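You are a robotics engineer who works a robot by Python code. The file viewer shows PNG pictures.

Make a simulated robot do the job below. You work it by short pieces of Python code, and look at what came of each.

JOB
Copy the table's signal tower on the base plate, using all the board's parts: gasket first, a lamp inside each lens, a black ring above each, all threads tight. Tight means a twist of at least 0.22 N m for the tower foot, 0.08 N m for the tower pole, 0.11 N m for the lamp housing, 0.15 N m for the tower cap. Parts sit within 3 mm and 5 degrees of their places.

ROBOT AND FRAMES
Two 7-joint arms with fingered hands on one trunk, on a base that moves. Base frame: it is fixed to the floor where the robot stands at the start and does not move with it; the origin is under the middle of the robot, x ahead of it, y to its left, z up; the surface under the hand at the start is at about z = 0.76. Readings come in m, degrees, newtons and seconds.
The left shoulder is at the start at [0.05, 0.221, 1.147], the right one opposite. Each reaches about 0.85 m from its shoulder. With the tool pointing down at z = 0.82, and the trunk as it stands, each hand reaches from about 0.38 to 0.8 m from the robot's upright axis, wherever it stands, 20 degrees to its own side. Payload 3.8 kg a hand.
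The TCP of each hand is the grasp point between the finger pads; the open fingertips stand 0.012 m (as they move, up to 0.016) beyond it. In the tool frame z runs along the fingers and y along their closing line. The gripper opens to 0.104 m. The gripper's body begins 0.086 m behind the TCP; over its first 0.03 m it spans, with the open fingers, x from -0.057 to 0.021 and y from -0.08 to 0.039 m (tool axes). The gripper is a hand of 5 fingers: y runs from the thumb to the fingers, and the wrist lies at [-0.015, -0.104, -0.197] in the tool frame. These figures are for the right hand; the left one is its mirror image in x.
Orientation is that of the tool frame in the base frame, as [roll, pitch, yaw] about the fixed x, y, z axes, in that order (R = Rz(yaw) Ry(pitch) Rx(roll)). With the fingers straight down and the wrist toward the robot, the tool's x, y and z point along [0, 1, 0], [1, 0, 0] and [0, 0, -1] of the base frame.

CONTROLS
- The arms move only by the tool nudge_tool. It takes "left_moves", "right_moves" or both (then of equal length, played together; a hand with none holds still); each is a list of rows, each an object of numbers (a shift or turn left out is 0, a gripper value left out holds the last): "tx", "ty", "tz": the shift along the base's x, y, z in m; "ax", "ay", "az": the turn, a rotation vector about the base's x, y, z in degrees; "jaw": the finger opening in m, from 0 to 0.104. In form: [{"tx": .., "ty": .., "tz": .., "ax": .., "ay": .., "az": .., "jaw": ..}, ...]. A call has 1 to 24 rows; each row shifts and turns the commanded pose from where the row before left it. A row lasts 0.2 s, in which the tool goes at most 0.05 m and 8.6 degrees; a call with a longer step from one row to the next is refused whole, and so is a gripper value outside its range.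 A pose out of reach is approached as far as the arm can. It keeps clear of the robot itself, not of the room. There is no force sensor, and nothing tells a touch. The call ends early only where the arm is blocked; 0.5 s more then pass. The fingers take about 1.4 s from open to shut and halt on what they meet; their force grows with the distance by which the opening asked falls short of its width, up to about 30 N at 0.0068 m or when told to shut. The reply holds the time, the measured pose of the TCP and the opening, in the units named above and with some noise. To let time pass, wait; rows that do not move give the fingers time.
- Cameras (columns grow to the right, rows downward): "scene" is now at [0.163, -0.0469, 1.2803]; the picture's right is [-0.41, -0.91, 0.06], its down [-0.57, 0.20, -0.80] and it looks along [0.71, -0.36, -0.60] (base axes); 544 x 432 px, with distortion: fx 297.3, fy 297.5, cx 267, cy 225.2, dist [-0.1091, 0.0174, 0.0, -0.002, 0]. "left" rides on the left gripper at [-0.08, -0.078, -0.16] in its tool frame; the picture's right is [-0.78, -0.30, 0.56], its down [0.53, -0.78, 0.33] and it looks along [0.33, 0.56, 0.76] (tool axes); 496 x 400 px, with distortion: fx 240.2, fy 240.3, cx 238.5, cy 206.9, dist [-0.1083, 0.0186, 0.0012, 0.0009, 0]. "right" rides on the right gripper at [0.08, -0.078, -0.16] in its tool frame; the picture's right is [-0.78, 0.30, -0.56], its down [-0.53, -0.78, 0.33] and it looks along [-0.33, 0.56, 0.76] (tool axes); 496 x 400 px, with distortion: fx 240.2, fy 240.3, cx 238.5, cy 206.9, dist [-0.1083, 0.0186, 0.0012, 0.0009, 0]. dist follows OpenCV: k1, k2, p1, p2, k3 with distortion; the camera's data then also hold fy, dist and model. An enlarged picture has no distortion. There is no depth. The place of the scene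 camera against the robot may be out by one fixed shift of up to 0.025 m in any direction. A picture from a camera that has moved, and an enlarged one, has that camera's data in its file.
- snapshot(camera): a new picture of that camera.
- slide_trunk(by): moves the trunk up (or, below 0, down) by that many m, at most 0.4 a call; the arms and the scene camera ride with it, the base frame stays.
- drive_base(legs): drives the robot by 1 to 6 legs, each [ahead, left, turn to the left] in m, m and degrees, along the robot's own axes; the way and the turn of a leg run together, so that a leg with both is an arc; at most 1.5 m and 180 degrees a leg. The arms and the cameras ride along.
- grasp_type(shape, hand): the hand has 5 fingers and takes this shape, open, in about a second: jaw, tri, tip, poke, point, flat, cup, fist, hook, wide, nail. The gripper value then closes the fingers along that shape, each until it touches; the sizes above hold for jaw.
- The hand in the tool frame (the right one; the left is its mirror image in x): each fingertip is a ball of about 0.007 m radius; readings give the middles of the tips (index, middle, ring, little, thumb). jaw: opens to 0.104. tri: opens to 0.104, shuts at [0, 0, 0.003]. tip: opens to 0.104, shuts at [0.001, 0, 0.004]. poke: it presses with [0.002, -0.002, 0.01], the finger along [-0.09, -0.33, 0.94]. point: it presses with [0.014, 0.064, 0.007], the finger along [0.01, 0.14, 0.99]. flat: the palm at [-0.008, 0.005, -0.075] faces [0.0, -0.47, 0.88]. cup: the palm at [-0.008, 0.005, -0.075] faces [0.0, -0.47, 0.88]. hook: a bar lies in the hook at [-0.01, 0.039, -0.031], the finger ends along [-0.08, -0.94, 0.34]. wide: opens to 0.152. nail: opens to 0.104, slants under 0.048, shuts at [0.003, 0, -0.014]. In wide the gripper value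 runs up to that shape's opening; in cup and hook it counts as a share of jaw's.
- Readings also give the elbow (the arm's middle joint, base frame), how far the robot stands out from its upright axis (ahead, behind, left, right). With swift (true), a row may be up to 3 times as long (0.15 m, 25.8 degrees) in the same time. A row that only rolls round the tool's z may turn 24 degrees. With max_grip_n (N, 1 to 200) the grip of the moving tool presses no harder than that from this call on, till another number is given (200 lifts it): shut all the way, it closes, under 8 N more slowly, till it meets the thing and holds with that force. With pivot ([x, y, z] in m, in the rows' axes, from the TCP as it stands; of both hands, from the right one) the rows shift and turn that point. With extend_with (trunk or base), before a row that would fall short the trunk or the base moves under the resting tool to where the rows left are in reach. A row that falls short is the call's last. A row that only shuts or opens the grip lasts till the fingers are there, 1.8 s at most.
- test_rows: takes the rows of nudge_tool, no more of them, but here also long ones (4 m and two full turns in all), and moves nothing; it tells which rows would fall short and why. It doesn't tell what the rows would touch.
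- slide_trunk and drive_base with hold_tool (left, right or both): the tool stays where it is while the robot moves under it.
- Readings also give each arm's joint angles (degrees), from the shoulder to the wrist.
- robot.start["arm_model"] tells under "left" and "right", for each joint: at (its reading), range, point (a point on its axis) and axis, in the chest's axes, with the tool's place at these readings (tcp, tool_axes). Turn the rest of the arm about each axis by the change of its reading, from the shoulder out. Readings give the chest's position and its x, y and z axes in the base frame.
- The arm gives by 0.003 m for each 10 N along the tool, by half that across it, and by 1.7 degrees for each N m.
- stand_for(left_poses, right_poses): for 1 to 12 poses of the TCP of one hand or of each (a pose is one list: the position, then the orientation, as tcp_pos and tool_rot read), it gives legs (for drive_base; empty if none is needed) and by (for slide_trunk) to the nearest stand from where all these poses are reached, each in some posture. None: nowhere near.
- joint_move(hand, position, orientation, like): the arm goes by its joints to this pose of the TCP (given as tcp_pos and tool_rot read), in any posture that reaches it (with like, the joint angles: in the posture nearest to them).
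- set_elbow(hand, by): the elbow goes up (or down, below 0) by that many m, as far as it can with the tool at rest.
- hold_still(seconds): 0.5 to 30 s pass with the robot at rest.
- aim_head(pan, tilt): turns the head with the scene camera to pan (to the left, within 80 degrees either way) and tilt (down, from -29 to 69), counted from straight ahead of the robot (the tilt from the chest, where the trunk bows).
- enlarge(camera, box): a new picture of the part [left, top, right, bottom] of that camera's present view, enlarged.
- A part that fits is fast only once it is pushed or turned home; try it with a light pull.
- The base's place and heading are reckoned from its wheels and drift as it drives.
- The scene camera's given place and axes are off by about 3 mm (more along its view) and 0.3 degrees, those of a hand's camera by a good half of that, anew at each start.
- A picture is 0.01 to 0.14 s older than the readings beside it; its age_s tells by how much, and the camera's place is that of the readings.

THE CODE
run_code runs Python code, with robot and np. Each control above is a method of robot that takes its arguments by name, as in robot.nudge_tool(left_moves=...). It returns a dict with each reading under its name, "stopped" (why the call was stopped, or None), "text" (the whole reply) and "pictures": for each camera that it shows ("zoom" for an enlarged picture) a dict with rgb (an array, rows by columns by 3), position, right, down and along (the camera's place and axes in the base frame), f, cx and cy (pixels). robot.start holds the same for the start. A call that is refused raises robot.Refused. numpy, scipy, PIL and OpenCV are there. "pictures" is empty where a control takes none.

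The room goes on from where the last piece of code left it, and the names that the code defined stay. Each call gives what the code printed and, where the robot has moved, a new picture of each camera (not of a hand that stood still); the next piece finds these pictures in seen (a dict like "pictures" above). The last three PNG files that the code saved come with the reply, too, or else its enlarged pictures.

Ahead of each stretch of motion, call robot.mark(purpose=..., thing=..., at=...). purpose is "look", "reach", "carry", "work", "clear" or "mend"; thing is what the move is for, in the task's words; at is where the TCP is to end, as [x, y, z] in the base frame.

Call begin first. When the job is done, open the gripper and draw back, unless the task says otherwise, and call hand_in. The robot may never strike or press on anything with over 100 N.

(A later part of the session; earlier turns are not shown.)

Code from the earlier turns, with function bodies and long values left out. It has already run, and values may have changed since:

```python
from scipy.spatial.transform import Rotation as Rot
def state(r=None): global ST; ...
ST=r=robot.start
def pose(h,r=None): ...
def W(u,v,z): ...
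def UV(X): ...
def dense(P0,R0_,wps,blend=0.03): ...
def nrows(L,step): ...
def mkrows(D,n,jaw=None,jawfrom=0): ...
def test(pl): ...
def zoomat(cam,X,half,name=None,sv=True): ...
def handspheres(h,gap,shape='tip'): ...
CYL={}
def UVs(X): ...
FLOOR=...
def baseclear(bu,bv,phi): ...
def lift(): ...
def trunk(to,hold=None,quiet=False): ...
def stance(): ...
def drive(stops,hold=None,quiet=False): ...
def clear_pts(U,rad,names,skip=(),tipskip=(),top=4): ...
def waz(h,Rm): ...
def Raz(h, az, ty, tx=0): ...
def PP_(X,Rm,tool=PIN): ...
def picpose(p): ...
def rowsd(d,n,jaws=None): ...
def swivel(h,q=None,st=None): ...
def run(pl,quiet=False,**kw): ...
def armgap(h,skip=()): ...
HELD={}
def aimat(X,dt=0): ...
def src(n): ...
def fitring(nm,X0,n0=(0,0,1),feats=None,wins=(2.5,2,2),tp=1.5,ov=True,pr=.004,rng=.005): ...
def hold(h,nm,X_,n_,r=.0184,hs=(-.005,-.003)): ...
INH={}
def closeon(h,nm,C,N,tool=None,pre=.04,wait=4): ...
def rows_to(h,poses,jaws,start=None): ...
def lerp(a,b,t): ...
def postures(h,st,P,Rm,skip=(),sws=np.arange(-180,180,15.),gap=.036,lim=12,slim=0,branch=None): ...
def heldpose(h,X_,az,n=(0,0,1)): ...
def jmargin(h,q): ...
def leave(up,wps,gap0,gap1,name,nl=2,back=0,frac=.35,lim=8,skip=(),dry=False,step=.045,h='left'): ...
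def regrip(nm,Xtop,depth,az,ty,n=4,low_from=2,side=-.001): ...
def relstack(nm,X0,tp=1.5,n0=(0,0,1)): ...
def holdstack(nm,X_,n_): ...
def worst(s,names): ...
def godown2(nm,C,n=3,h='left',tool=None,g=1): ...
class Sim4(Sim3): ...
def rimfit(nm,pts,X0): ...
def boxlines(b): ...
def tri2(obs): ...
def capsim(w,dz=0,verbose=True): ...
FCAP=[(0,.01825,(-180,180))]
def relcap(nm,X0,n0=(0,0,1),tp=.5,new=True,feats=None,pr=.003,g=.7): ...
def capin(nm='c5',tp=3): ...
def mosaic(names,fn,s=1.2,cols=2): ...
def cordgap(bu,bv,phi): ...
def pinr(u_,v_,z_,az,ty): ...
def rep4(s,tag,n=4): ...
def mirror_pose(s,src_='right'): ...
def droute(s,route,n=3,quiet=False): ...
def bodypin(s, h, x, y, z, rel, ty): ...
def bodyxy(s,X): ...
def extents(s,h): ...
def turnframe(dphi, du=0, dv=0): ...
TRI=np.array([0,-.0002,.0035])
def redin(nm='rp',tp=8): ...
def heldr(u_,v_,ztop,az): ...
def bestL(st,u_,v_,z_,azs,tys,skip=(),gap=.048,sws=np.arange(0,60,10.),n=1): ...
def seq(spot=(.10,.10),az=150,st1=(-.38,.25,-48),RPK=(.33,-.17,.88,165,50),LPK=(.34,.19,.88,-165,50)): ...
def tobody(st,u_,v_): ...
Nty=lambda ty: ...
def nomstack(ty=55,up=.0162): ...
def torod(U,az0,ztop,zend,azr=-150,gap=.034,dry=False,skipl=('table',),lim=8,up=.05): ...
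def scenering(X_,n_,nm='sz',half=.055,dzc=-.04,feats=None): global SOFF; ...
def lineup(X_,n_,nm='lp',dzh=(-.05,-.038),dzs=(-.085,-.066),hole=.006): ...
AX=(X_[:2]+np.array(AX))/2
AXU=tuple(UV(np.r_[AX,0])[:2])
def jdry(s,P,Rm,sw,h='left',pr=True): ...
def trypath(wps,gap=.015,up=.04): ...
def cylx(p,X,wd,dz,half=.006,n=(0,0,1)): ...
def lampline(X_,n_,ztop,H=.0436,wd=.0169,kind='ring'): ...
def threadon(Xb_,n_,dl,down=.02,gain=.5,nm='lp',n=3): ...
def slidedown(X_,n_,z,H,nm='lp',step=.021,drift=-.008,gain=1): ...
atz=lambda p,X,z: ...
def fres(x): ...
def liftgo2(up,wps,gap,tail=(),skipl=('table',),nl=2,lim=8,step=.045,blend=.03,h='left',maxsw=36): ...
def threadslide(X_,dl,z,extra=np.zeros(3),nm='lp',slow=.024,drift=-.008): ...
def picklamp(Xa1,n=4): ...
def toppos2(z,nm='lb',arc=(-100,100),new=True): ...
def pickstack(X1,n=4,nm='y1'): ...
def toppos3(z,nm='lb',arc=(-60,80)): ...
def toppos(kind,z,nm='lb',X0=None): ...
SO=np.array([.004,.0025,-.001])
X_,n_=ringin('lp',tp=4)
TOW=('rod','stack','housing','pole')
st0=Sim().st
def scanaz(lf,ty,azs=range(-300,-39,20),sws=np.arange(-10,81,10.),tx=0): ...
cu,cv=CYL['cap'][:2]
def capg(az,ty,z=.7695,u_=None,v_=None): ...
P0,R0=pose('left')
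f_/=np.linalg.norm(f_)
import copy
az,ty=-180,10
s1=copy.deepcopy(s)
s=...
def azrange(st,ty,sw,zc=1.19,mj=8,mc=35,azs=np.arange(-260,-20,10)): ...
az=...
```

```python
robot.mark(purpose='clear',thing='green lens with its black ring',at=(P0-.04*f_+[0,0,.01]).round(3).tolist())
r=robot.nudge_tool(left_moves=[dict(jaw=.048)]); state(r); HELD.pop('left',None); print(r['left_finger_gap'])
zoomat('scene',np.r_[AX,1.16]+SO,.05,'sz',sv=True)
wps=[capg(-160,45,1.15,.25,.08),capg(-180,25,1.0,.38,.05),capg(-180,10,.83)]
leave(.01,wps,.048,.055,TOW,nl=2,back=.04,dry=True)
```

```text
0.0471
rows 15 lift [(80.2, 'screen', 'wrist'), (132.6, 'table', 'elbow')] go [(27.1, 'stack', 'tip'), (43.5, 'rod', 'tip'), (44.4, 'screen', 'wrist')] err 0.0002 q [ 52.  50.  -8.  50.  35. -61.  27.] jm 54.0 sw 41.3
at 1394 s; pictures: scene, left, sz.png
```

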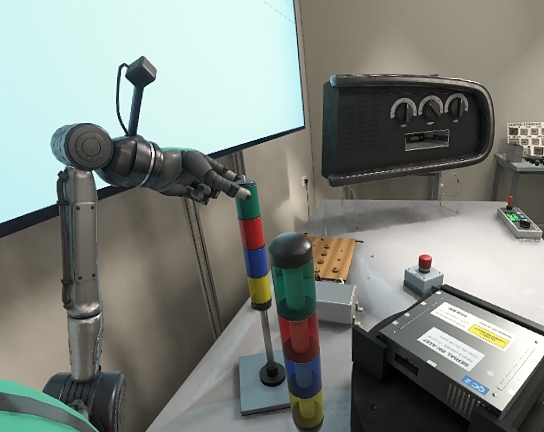

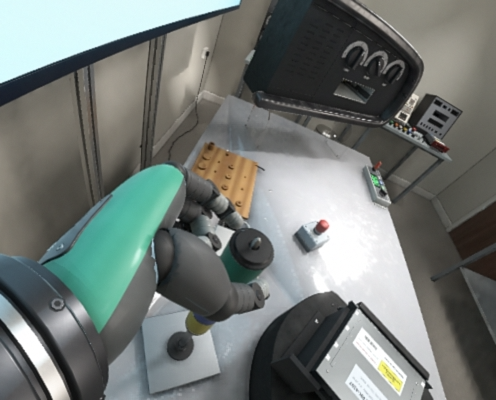

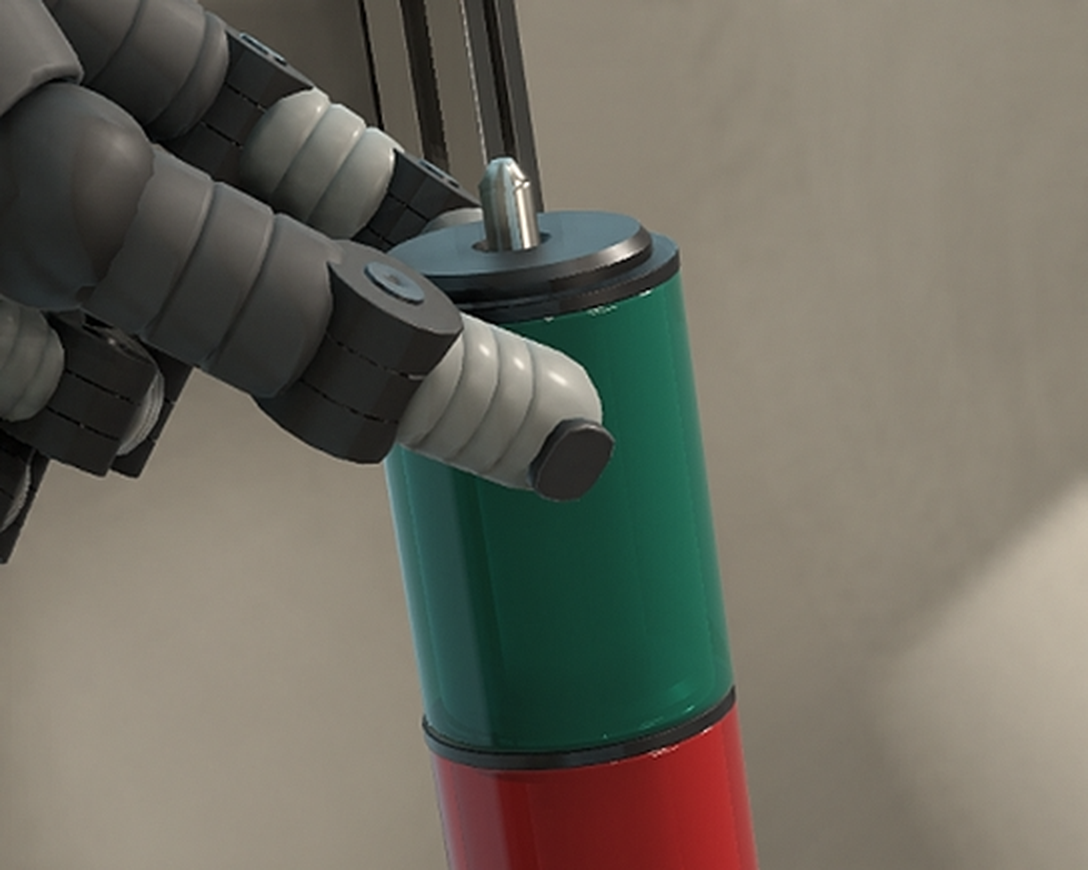

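```python
zoomat('left',X_,.04,'lp',sv=False); XR,nR=fitring('lp',X_-[0,0,.0015],n0=(0,0,1),ov=False,tp=2); print(XR,UV(XR),nR)
robot.mark(purpose='reach',thing='tower cap',at=capg(-180,10)[0].round(3).tolist())
r=leave(.01,wps,.048,.055,TOW,nl=2,back=.045)
```

```text
axisfit [0.2328 0.1892 1.1827] tilt(u,v) deg [0.1 0.1] n 137 mad px 0.13
[ 0.5918 -0.0872  1.1827] [0.2328 0.1892 1.1827] [ 0.0011 -0.0021  1.    ]
rows 15 lift [(75.8, 'screen', 'wrist'), (132.4, 'table', 'elbow')] go [(30.9, 'stack', 'tip'), (44.5, 'screen', 'wrist'), (47.2, 'rod', 'tip')] err 0.0001 q [ 52.  50.  -8.  50.  35. -61.  27.] jm 54.0 sw 41.3 
   [0.4621 0.0501 0.8355] q [53.0, 52.0, -14.3, 49.6, 39.0, -59.0, 28.8] gap 0.054 (47.4, 0.103) [(77.5, 'stack', 'fore'), (84.8, 'housing', 'fore')] 1397.4
at 1397 s; pictures: scene, left, 3607_zoom.png
```

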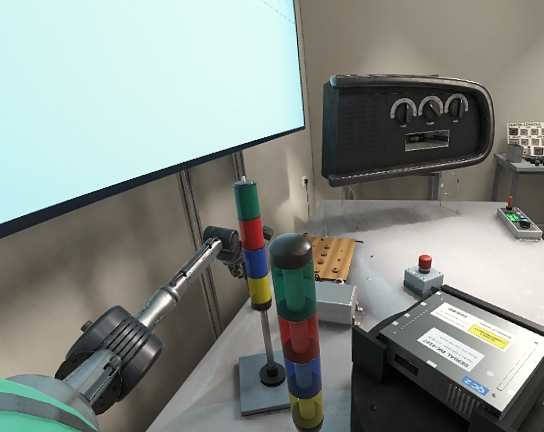

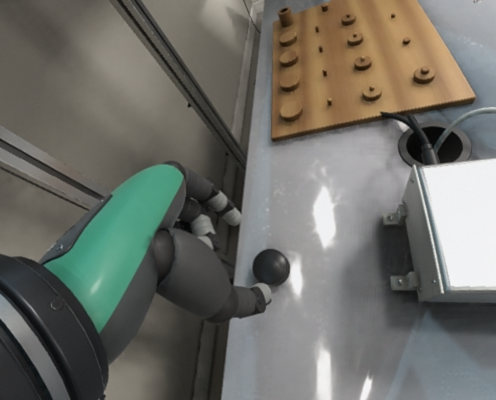

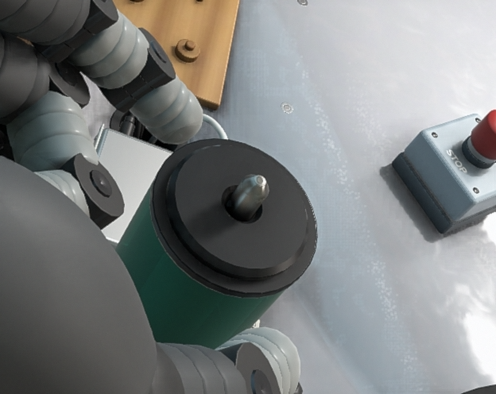

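```python
print(FCAP); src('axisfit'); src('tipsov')
Xc,nc=relcap('c1',W(cu,cv,.775)); print(Xc,UV(Xc),nc)
Pn,r2,n2=handspheres('left',.104,'tri'); P_,R_=pose('left'); print(clear_pts(UVs(P_+Pn@R_.T),r2,n2,top=3))
```

```text
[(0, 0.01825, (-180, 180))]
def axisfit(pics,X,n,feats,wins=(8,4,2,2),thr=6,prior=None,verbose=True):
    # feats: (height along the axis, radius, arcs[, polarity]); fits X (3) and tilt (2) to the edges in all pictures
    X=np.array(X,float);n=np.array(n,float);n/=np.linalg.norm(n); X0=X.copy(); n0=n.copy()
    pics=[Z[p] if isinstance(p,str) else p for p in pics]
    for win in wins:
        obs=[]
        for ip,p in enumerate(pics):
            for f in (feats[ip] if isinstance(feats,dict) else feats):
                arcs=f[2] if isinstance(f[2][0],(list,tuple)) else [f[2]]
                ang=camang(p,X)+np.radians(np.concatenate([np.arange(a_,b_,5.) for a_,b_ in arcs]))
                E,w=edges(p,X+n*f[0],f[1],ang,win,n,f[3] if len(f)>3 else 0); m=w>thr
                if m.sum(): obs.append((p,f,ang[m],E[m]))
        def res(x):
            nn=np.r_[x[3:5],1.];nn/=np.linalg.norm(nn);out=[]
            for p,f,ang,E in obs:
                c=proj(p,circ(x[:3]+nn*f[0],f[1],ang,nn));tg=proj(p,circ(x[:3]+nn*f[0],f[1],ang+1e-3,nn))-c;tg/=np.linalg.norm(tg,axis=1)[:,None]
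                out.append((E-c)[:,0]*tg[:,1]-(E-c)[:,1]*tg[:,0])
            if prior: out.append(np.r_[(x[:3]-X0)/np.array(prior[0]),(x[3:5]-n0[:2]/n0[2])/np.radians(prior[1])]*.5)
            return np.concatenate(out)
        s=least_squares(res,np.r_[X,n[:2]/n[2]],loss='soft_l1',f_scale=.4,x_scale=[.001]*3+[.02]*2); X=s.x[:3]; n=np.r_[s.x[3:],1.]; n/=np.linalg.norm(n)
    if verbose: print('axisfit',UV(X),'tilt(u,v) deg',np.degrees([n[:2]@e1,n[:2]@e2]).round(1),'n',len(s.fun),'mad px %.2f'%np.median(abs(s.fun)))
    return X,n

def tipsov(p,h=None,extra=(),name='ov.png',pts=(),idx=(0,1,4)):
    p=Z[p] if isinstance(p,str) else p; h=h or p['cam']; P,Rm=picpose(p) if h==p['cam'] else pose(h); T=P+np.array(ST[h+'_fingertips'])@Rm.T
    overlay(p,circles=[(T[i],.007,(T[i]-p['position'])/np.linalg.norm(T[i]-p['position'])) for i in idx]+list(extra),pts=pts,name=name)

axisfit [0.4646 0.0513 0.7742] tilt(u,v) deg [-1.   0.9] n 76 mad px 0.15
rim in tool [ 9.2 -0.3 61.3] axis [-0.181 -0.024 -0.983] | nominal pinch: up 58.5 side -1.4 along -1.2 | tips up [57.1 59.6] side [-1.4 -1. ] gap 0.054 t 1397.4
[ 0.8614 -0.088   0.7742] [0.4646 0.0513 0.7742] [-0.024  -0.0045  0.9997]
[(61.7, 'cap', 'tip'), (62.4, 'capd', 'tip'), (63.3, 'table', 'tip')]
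at 1397 s; pictures: ov.png
```

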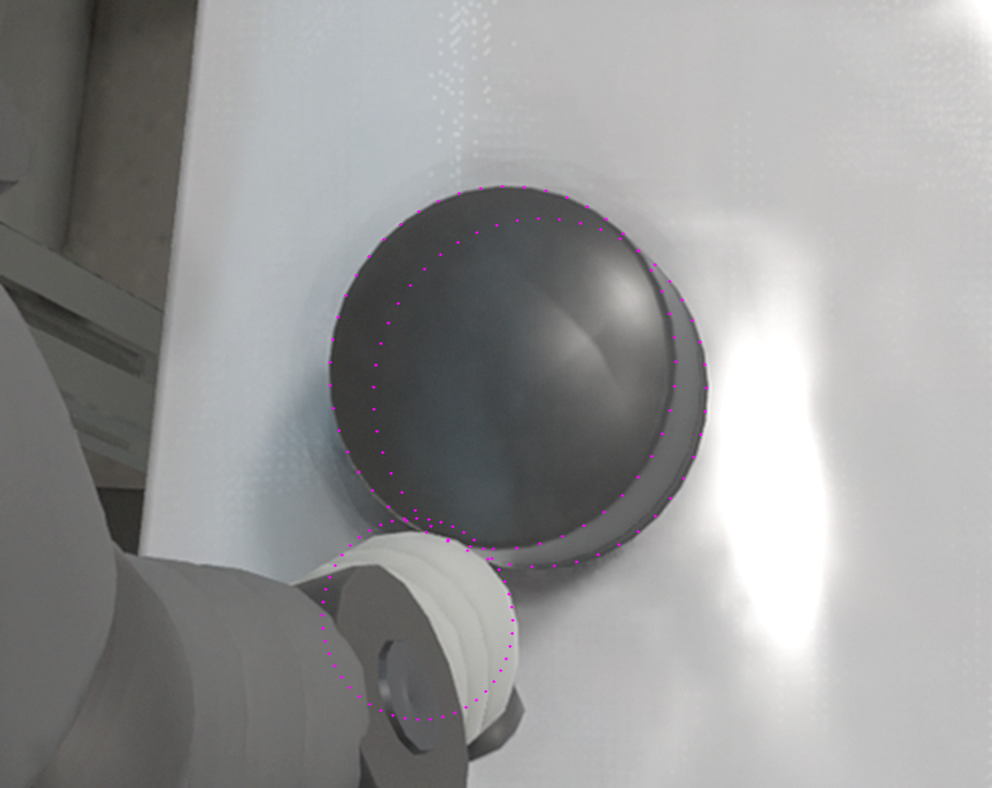

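```python
r=robot.grasp_type(shape='tri',hand='left'); state(r); print(r['left_finger_gap'],r['left_fingertips'])
P_,R_=picpose('c1'); Cg=Xc+[0,0,-.0055]; d_=Cg+[0,0,.018]-(P_+R_@TRI); print((d_*1e3).round(1))
rows=rowsd(np.array([0,0,d_[2]]),3); rows[0]['tx']=float(d_[0]); rows[0]['ty']=float(d_[1])
for r_ in rows: r_['jaw']=.052
r=robot.nudge_tool(left_moves=rows); state(r); print(r['time'],r['left_finger_gap'],r['left_fingertips'],r['stopped'])
Xc,nc=relcap('c2',Xc); print(Xc,UV(Xc),nc); print(extents if False else '')
```

```text
0.1019 [[-0.0089, 0.058, 0.0034], [0.0091, 0.0571, 0.0047], [0.0246, -0.0074, -0.056], [0.0377, -0.0087, -0.0622], [0.0, -0.0596, 0.0024]]
[ -0.2  -1.  -46. ]
1399.4 0.057 [[-0.0091, 0.0333, 0.0039], [0.0077, 0.0353, 0.004], [0.0246, -0.0074, -0.056], [0.0377, -0.0087, -0.0622], [0.0001, -0.037, 0.0031]] None
axisfit [0.4622 0.051  0.7725] tilt(u,v) deg [-0.8  1. ] n 77 mad px 0.16
rim in tool [ 1.1 -0.  14.1] axis [-0.183 -0.019 -0.983] | nominal pinch: up 10.6 side -0.8 along -1.5 | tips up [11.2 11.7] side [ 8.2 -1. ] gap 0.057 t 1399.4
[ 0.8595 -0.0865  0.7725] [0.4622 0.051  0.7725] [-0.0203 -0.008   0.9998]
at 1399 s; pictures: scene, left, ov.png
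```

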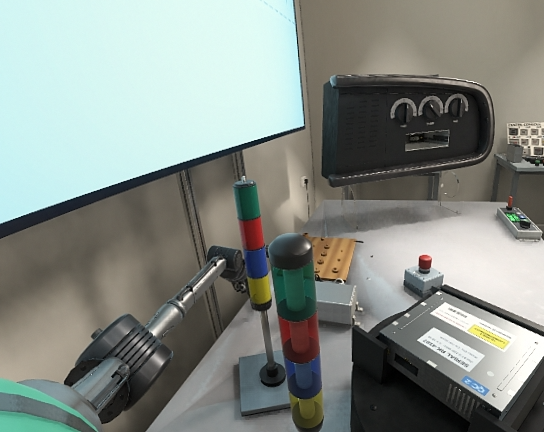

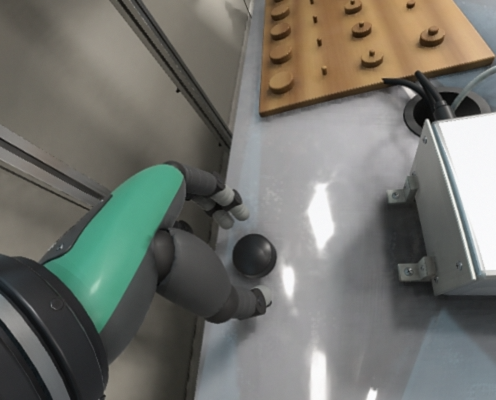

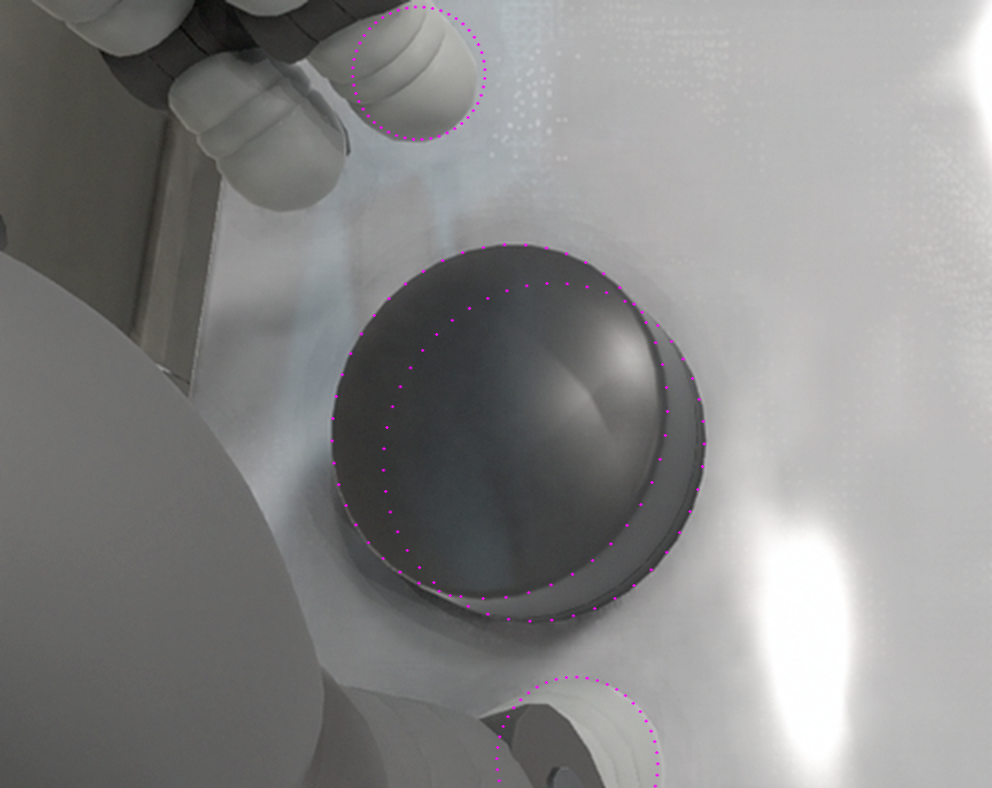

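```python
P_,R_=picpose('c2'); print('az',waz('left',R_)); Cg=Xc+[0,0,-.0052]
R1=Rot.from_rotvec(np.zeros(3)).as_matrix()@Raz('left',-180,5); print('rot change',Rot.from_matrix(R1@R_.T).as_rotvec(degrees=True).round(1))
T1=PP_(Cg,R1,TRI); rows=rows_to('left',[lerp((P_,R_),T1,f) for f in (.4,.75,1)],[.052,.05,.048],start=(P_,R_))
r=robot.nudge_tool(left_moves=rows); state(r); print(r['time'],r['left_finger_gap'],r['left_fingertips'],r['stopped'])
Xc,nc=relcap('c3',Xc); print(Xc,UV(Xc),nc)
P_,R_=picpose('c3'); T=P_+np.array(ST['left_fingertips'])[[0,1,4]]@R_.T; print('tips rel rim',((T-Xc)*1e3).round(1).tolist())
```

```text
az 179.65193976880366
rot change [ 4.9 -0.8 -8.3]
1400.5 0.0473 [[-0.0092, 0.0311, 0.0048], [0.0092, 0.0298, 0.0043], [0.0245, -0.0069, -0.0551], [0.0377, -0.0087, -0.0622], [0.0008, -0.0316, 0.0029]] None
axisfit [0.4629 0.0503 0.7742] tilt(u,v) deg [-0.4  1. ] n 75 mad px 0.18
rim in tool [ 1.4 -0.6 -1.1] axis [-0.099 -0.012 -0.995] | nominal pinch: up -4.4 side 1.9 along -0.9 | tips up [-5.2 -3.5] side [11.2  1. ] gap 0.0473 t 1400.5
[ 0.8605 -0.0862  0.7742] [0.4629 0.0503 0.7742] [-0.0149 -0.0114  0.9998]
tips rel rim [[28.0, -18.4, -5.0], [31.2, -0.3, -6.0], [-30.3, 6.6, -3.9]]
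at 1400 s; pictures: scene, left, ov.png
```

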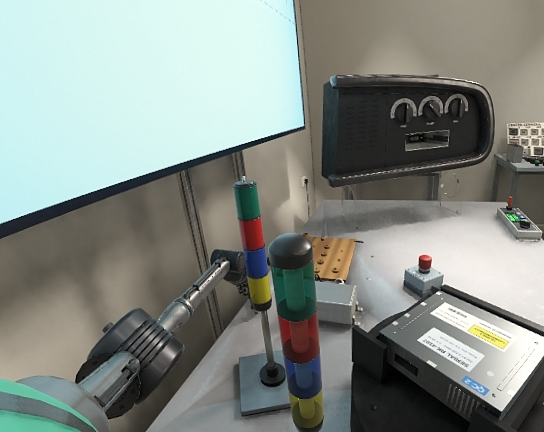

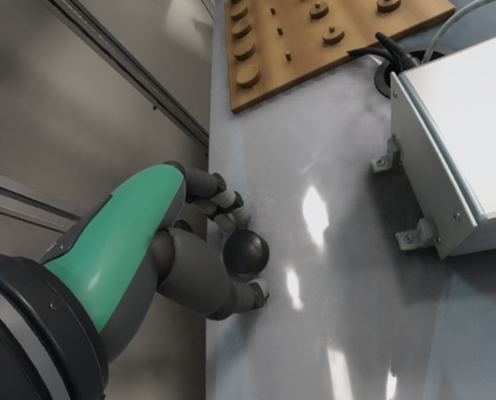

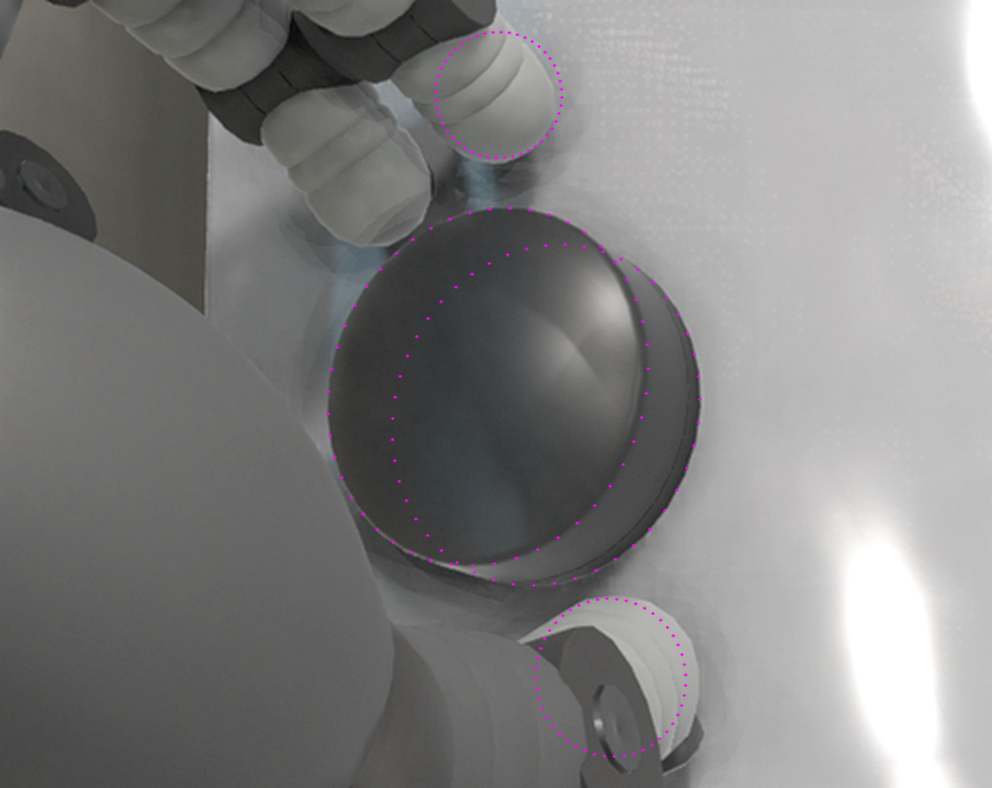

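```python
P_,R_=picpose('c3'); r=closeon('left','c3',Xc+[0,0,-.005]+R_[:,1]*.0008,3,tool=TRI,pre=.042,wait=4)
Xc,nc=relcap('c4',Xc); print(Xc,UV(Xc),nc)
P_,R_=picpose('c4'); T=P_+np.array(ST['left_fingertips'])[[0,1,4]]@R_.T; print('tips rel rim',((T-Xc)*1e3).round(1).tolist())
```

```text
shift [ 0.9  1.7 -0.5]
1402.2 0.0315 [[-0.0077, 0.0214, 0.0048], [-0.0004, -0.0243, 0.003], [0.0093, 0.0215, 0.0033]] None
axisfit [0.4644 0.0483 0.7732] tilt(u,v) deg [-0.4  0.9] n 72 mad px 0.16
rim in tool [ 0.2 -0.9 -0.9] axis [-0.098 -0.007 -0.995] | nominal pinch: up -4.3 side 0.6 along -0.6 | tips up [-5.  -3.6] side [8.4 1. ] gap 0.0315 t 1402.2
[ 0.8629 -0.0853  0.7732] [0.4644 0.0483 0.7732] [-0.0136 -0.0093  0.9999]
tips rel rim [[19.6, -13.5, -4.9], [23.8, 3.1, -4.8], [-23.0, 4.7, -3.9]]
at 1402 s; pictures: scene, left, ov.png
```

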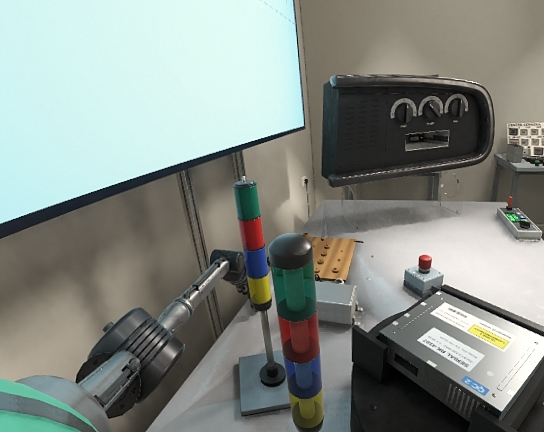

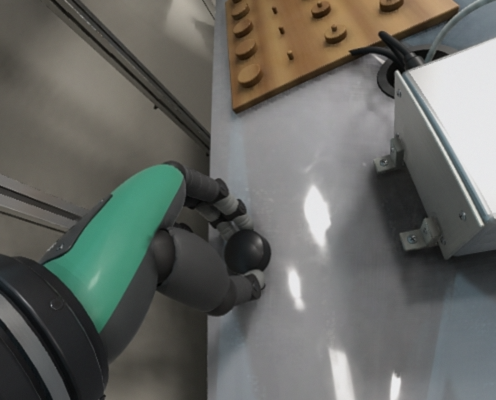

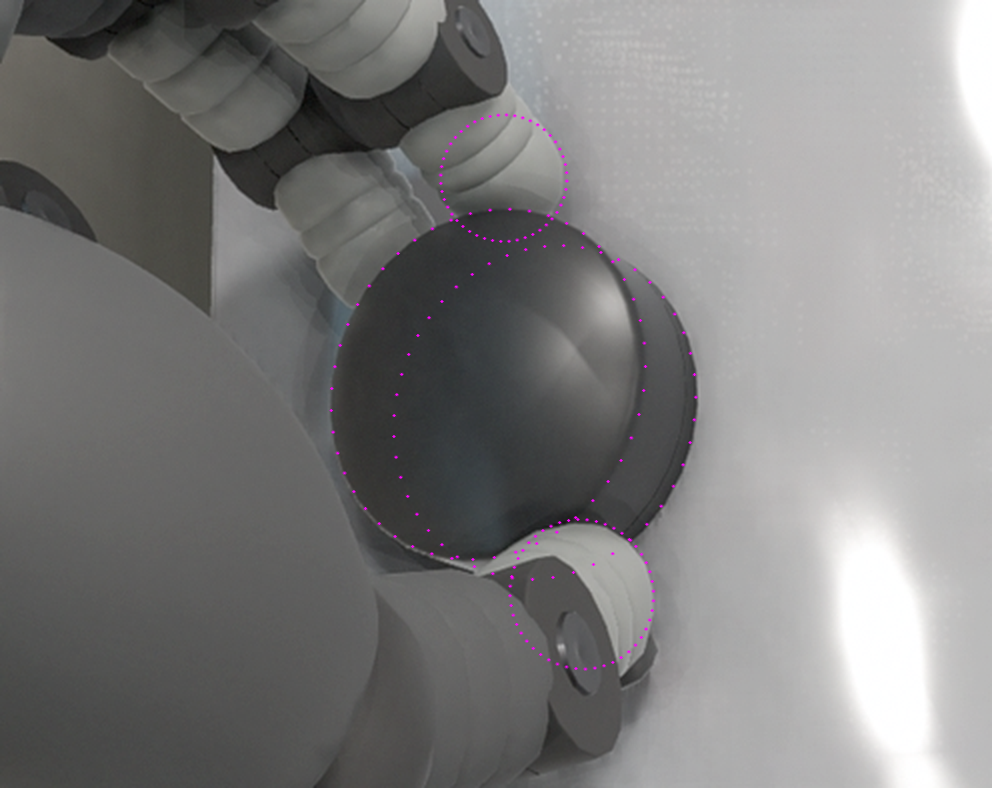

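```python
P_,R_=picpose('c4'); NBIAS=R_.T@nc-R_.T@np.array([0,0,1.]); print(NBIAS)
hold('left','c4',Xc,np.array([0,0,1.]),r=.0183,hs=(-.003,-.011)); print(INH['left'])
for k in ('cap','capd','capt'): CYL.pop(k,None)
def cp(u_,v_,z_,az): return heldpose('left',W(u_,v_,z_),az)
for mid in [(.38,.075,.97,-180),(.39,.07,1.0,-190)]:
    s=Sim4(held=HELD,gap=.032,shape='tri',skip=('table',)); Pq,Rq=s.pose('left'); s.arms('up',left=[(Pq+[0,0,.03],Rq)]); s.worst={}; s.skip=()
    s.arms('up',left=[cp(.45,.05,.87,-180),cp(*mid)]); rep4(s,'up',3); s.trunk('trunk',.225); rep4(s,'  trunk',3); s.arep(3)
    s2=copy.deepcopy(s); s2.drive('side',st0[1]+.012,st0[2]+.11,st0[3]); rep4(s2,'  side',5); s2.arep(3)
    s2.arms('over',blend=.04,left=[cp(.33,.185,1.24,-195),cp(*AXU,1.235,-205)]); rep4(s2,'  over',3); s2.arep(3)
    s2.skip=TOW; s2.arms('set',left=[cp(*AXU,1.2,-205)]); rep4(s2,'  set',3)
    s2.arms('turn',blend=0.001,left=[cp(*AXU,1.2,a) for a in range(-200,-74,8)]); rep4(s2,'  turn',3); s2.arep(3)
```

```text
[-0.0123 -0.011   0.0012]
(array([ 0.0002, -0.0009, -0.0009]), array([-0.0853,  0.0035, -0.9963]))
up err 0.0001 [(34.9, 'bench', 'r', 'elbow'), (40.0, 'stack', 'l', 'cam'), (43.2, 'table', 'l', 'held')] self {'l': 231.4, 'r': 22.4} sw 58.3 4.6 L [0.38 0.08 0.97] [ 38.  69.  -3.  84.  51. -79.  34.] R [-0.1   0.69  0.74]
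  trunk err 0.0001 [(34.5, 'screen', 'l', 'elbow'), (39.9, 'stack', 'l', 'cam'), (42.1, 'bench', 'r', 'elbow')] self {'l': 249.0, 'r': 23.1} sw 50.7 7.6 L [0.38 0.08 1.21] [ 45.  60. -15.  72.  43. -79.  30.] R [-0.1   0.69  0.99]
   arm: [(34.5, 'screen', 'elbow', 'trunk'), (54.6, 'stack', 'wr', 'up'), (67.2, 'housing', 'fore', 'up')] sw (46.2, 58.3) jm (36, np.int64(6))
  side err 0.0000 [(44.9, 'bench', '', 'base'), (69.4, 'cab', '', 'base'), (69.5, 'screen', 'l', 'elbow'), (109.8, 'stack', 'l', 'thumb'), (119.9, 'rod', 'l', 'thumb')] self {'l': 249.0, 'r': 26.1} sw 50.7 7.6 L [0.39 0.19 1.21] [ 45.  60. -15.  72.  43. -79.  30.] R [-0.09  0.8   0.99]
   arm: [(69.5, 'screen', 'elbow', 'side'), (142.4, 'model', 'elbow', 'side'), (153.9, 'rod', 'fore', 'side')] sw (46.2, 58.3) jm (36, np.int64(6))
  over err 0.0002 [(29.8, 'rod', 'l', 'held'), (36.5, 'stack', 'l', 'held'), (50.9, 'bench', '', 'base')] self {'l': 252.8, 'r': 26.1} sw 60.4 7.6 L [0.23 0.19 1.23] [  -5.   68.   27.  115.   41. -103.   68.] R [-0.09  0.8   0.99]
   arm: [(86.1, 'screen', 'elbow', 'over'), (152.3, 'model', 'elbow', 'over'), (160.3, 'rod', 'fore', 'over')] sw (46.2, 67.5) jm (12, np.int64(6))
  set err 0.0002 [(50.9, 'bench', '', 'base'), (88.7, 'screen', 'l', 'elbow'), (135.4, 'turn', 'r', 'tip')] self {'l': 264.3, 'r': 26.1} sw 60.0 7.6 L [0.23 0.19 1.2 ] [ -9.  64.  27. 116.  37. -99.  69.] R [-0.09  0.8   0.99]
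  turn err 0.0001 [(50.9, 'bench', '', 'base'), (88.1, 'screen', 'l', 'elbow'), (135.4, 'turn', 'r', 'tip')] self {'l': 252.1, 'r': 26.1} sw 60.6 7.6 L [0.23 0.19 1.2 ] [  27.   72.   -3.   69.  104. -101.  -69.] R [-0.09  0.8   0.99]
   arm: [(88.1, 'screen', 'elbow', 'turn'), (171.7, 'model', 'fore', 'set'), (179.7, 'rod', 'wr', 'turn')] sw (46.2, 67.5) jm (12, np.int64(6))
up err 0.0001 [(34.9, 'bench', 'r', 'elbow'), (43.2, 'table', 'l', 'held'), (46.6, 'stack', 'l', 'wr')] self {'l': 231.4, 'r': 22.4} sw 52.5 4.6 L [0.39 0.07 1.  ] [ 50.  66.  -9.  81.  42. -87.  40.] R [-0.1   0.69  0.74]
  trunk err 0.0002 [(42.1, 'bench', 'r', 'elbow'), (50.3, 'stack', 'l', 'wr'), (50.7, 'screen', 'l', 'elbow')] self {'l': 244.2, 'r': 23.1} sw 46.8 7.6 L [0.39 0.07 1.24] [ 54.  57. -18.  68.  35. -84.  37.] R [-0.1   0.69  0.99]
   arm: [(46.6, 'stack', 'wr', 'up'), (50.7, 'screen', 'elbow', 'trunk'), (60.5, 'rod', 'wr', 'up')] sw (46.2, 52.8) jm (28, np.int64(6))
  side err 0.0000 [(44.9, 'bench', '', 'base'), (69.4, 'cab', '', 'base'), (86.9, 'screen', 'l', 'elbow'), (130.3, 'model', 'l', 'elbow'), (133.8, 'stack', 'l', 'tip')] self {'l': 244.2, 'r': 26.1} sw 46.8 7.6 L [0.4  0.18 1.24] [ 54.  57. -18.  68.  35. -84.  37.] R [-0.09  0.8   0.99]
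   arm: [(86.9, 'screen', 'elbow', 'side'), (130.3, 'model', 'elbow', 'side'), (166.8, 'stack', 'fore', 'side')] sw (46.2, 52.8) jm (28, np.int64(6))
  over err 0.0002 [(29.8, 'rod', 'l', 'held'), (36.5, 'stack', 'l', 'held'), (50.9, 'bench', '', 'base')] self {'l': 249.0, 'r': 26.1} sw 60.6 7.6 L [0.23 0.19 1.23] [  -5.   68.   27.  115.   41. -103.   68.] R [-0.09  0.8   0.99]
   arm: [(85.9, 'screen', 'elbow', 'over'), (141.8, 'model', 'elbow', 'over'), (171.0, 'stack', 'fore', 'over')] sw (46.2, 67.6) jm (12, np.int64(6))
  set err 0.0002 [(50.9, 'bench', '', 'base'), (88.5, 'screen', 'l', 'elbow'), (135.4, 'turn', 'r', 'tip')] self {'l': 264.5, 'r': 26.1} sw 60.1 7.6 L [0.23 0.19 1.2 ] [ -9.  64.  27. 116.  37. -99.  69.] R [-0.09  0.8   0.99]
  turn err 0.0001 [(50.9, 'bench', '', 'base'), (88.0, 'screen', 'l', 'elbow'), (135.4, 'turn', 'r', 'tip')] self {'l': 252.2, 'r': 26.1} sw 60.7 7.6 L [0.23 0.19 1.2 ] [  27.   72.   -3.   69.  104. -101.  -69.] R [-0.09  0.8   0.99]
   arm: [(88.0, 'screen', 'elbow', 'turn'), (171.8, 'model', 'fore', 'set'), (179.7, 'rod', 'wr', 'turn')] sw (46.2, 67.6) jm (12, np.int64(6))
at 1402 s; pictures: none, as the robot has not moved
```

```python
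robot.mark(purpose='carry',thing='tower cap',at=cp(*AXU,1.2,-205)[0].round(3).tolist())
P0,R0=pose('left'); top=(P0+[0,0,.024],R0); d_=dense(*top,[cp(.45,.05,.87,-180),cp(.39,.07,1.0,-190)],.04)
rows=rowsd(top[0]-P0,3)+mkrows(d_,nrows(d_[2][-1],.04),None); print(len(rows),test({'left_moves':rows})[:100])
r=run({'left_moves':rows},quiet=True); print(UV(r['left_tcp_pos']),r['left_finger_gap'],swivel('left'),armgap('left'),r['time'])
Xc,nc=capin('c5')
s=Sim4(held=HELD,gap=.032,shape='tri'); s.trunk('trunk',.225); rep4(s,'  trunk',3); s.arep(3)
```

```text
11 every row is in reach
left fingertips at the last pose, as now bent (base frame): [[0.807, -0.076, 0
[0.3884 0.0722 1.0002] 0.0314 (53.3, 0.18) [(42.2, 'stack', 'wr'), (56.4, 'rod', 'wr')] 1404.9
axisfit [0.3862 0.071  1.0031] tilt(u,v) deg [-0.5 -1.3] n 66 mad px 0.19
rim in tool [ 0.3 -1.  -1.9] axis [-0.059  0.006 -0.998] | nominal pinch: up -5.3 side 0.6 along -0.5 | tips up [-6.1 -5. ] side [8.3 0.9] gap 0.0314 t 1404.9
  trunk err 0.0002 [(42.0, 'bench', 'r', 'elbow'), (45.1, 'stack', 'l', 'wr'), (50.5, 'screen', 'l', 'elbow')] self {'l': 244.0, 'r': 23.4} sw 47.5 7.6 L [0.39 0.07 1.24] [ 53.  57. -19.  69.  35. -84.  37.] R [-0.1   0.69  0.99]
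   arm: [(45.1, 'stack', 'wr', 'trunk'), (50.5, 'screen', 'elbow', 'trunk'), (57.6, 'rod', 'wr', 'trunk')] sw (47.5, 52.3) jm (28, np.int64(6))
at 1405 s; pictures: scene, left, ov.png
```

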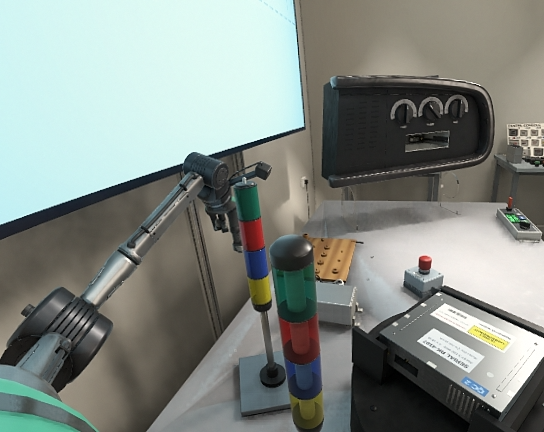

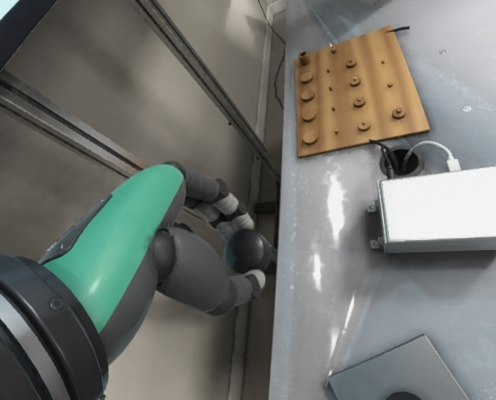

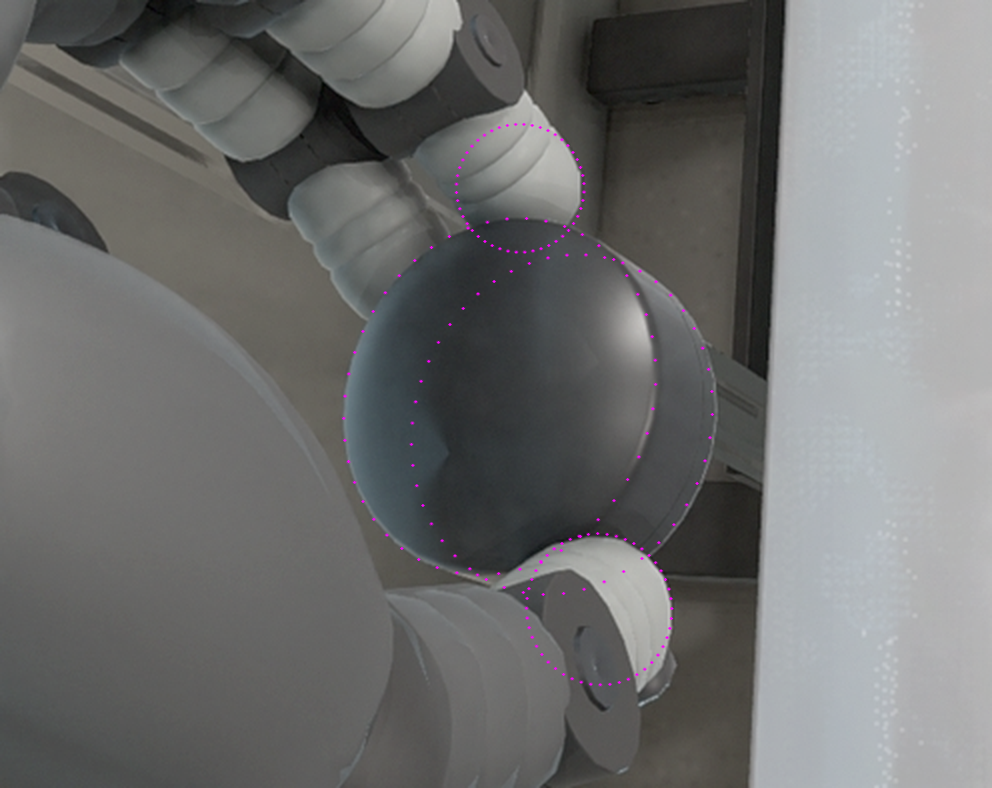

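```python
r=trunk(.225,quiet=True); print(r['time'],r['stopped'],UV(r['left_tcp_pos']),r['left_finger_gap'],swivel('left'),armgap('left'),lift(),stance())
s=Sim4(held=HELD,gap=.032,shape='tri'); s.drive('side',st0[1]+.016,st0[2]+.11,st0[3]); rep4(s,'  side',6); s.arep(3)
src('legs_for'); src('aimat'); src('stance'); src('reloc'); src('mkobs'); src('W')
```

```text
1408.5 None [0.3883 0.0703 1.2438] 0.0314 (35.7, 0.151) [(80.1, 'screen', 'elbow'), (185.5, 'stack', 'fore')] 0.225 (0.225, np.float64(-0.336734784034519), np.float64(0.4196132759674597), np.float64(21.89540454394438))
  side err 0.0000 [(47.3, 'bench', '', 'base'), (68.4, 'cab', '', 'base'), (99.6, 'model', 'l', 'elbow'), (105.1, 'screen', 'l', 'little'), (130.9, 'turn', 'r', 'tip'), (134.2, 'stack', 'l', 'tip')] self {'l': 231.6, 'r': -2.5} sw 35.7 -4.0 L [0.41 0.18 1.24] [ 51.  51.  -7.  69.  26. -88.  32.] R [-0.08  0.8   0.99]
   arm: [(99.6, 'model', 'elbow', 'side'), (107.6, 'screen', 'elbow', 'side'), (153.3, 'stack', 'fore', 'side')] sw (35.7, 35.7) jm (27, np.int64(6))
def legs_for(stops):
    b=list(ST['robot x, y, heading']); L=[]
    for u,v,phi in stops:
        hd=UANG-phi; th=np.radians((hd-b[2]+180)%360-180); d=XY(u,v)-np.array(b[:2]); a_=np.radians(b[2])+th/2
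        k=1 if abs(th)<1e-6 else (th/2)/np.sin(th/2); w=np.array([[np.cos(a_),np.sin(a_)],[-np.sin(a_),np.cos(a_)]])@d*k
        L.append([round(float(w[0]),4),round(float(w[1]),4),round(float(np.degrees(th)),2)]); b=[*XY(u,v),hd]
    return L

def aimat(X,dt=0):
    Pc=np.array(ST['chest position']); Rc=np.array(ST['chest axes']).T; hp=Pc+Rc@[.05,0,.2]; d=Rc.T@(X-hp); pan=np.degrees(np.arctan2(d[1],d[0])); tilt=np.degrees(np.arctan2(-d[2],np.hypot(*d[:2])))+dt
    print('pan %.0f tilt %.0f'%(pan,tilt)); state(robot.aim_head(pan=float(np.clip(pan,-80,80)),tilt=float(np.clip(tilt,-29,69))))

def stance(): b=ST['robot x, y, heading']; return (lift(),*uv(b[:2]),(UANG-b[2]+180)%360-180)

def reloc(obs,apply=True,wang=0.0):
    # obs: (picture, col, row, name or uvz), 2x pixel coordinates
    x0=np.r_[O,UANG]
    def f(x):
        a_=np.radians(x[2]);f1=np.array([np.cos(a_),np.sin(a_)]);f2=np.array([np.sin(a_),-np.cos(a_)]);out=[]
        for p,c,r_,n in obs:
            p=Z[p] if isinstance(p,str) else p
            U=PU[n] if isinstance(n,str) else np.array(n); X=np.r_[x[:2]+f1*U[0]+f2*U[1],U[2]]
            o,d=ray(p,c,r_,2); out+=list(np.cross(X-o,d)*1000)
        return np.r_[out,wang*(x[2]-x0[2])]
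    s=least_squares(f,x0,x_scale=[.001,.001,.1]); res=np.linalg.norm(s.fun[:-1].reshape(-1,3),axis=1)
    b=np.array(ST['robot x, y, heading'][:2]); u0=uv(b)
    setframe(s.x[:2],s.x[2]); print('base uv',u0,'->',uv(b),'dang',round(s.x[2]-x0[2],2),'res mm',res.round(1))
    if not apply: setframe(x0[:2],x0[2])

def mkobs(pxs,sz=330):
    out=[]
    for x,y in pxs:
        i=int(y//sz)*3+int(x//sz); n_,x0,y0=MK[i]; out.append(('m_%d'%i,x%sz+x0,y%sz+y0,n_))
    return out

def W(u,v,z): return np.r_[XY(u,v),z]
at 1408 s; pictures: scene, right, left
```

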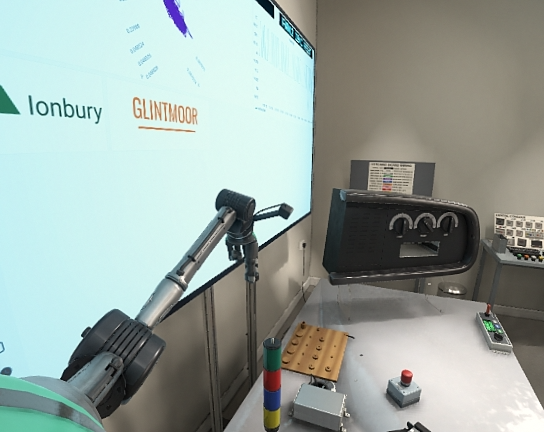

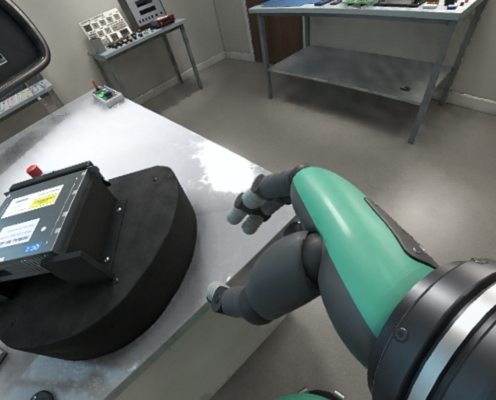

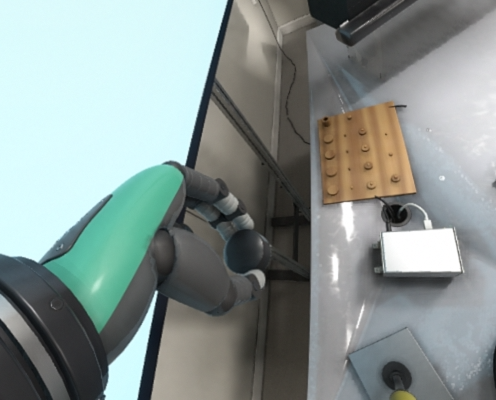

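```python
r=drive([(st0[1]+.018,st0[2]+.11,st0[3])]); print(UV(r['left_tcp_pos']),r['left_finger_gap'],swivel('left'),armgap('left'),armgap('right'))
aimat(W(*AXU,1.13),dt=4)
```

```text
stance [ 0.224 -0.32   0.529 21.895] t 1410.3 None
[0.4066 0.1812 1.2441] 0.0314 (35.7, 0.15) [(98.9, 'model', 'elbow'), (152.3, 'stack', 'fore')] [(218.7, 'benchtop', 'elbow'), (224.2, 'bench', 'elbow')]
pan 55 tilt 39
at 1412 s; pictures: scene, right, left
```

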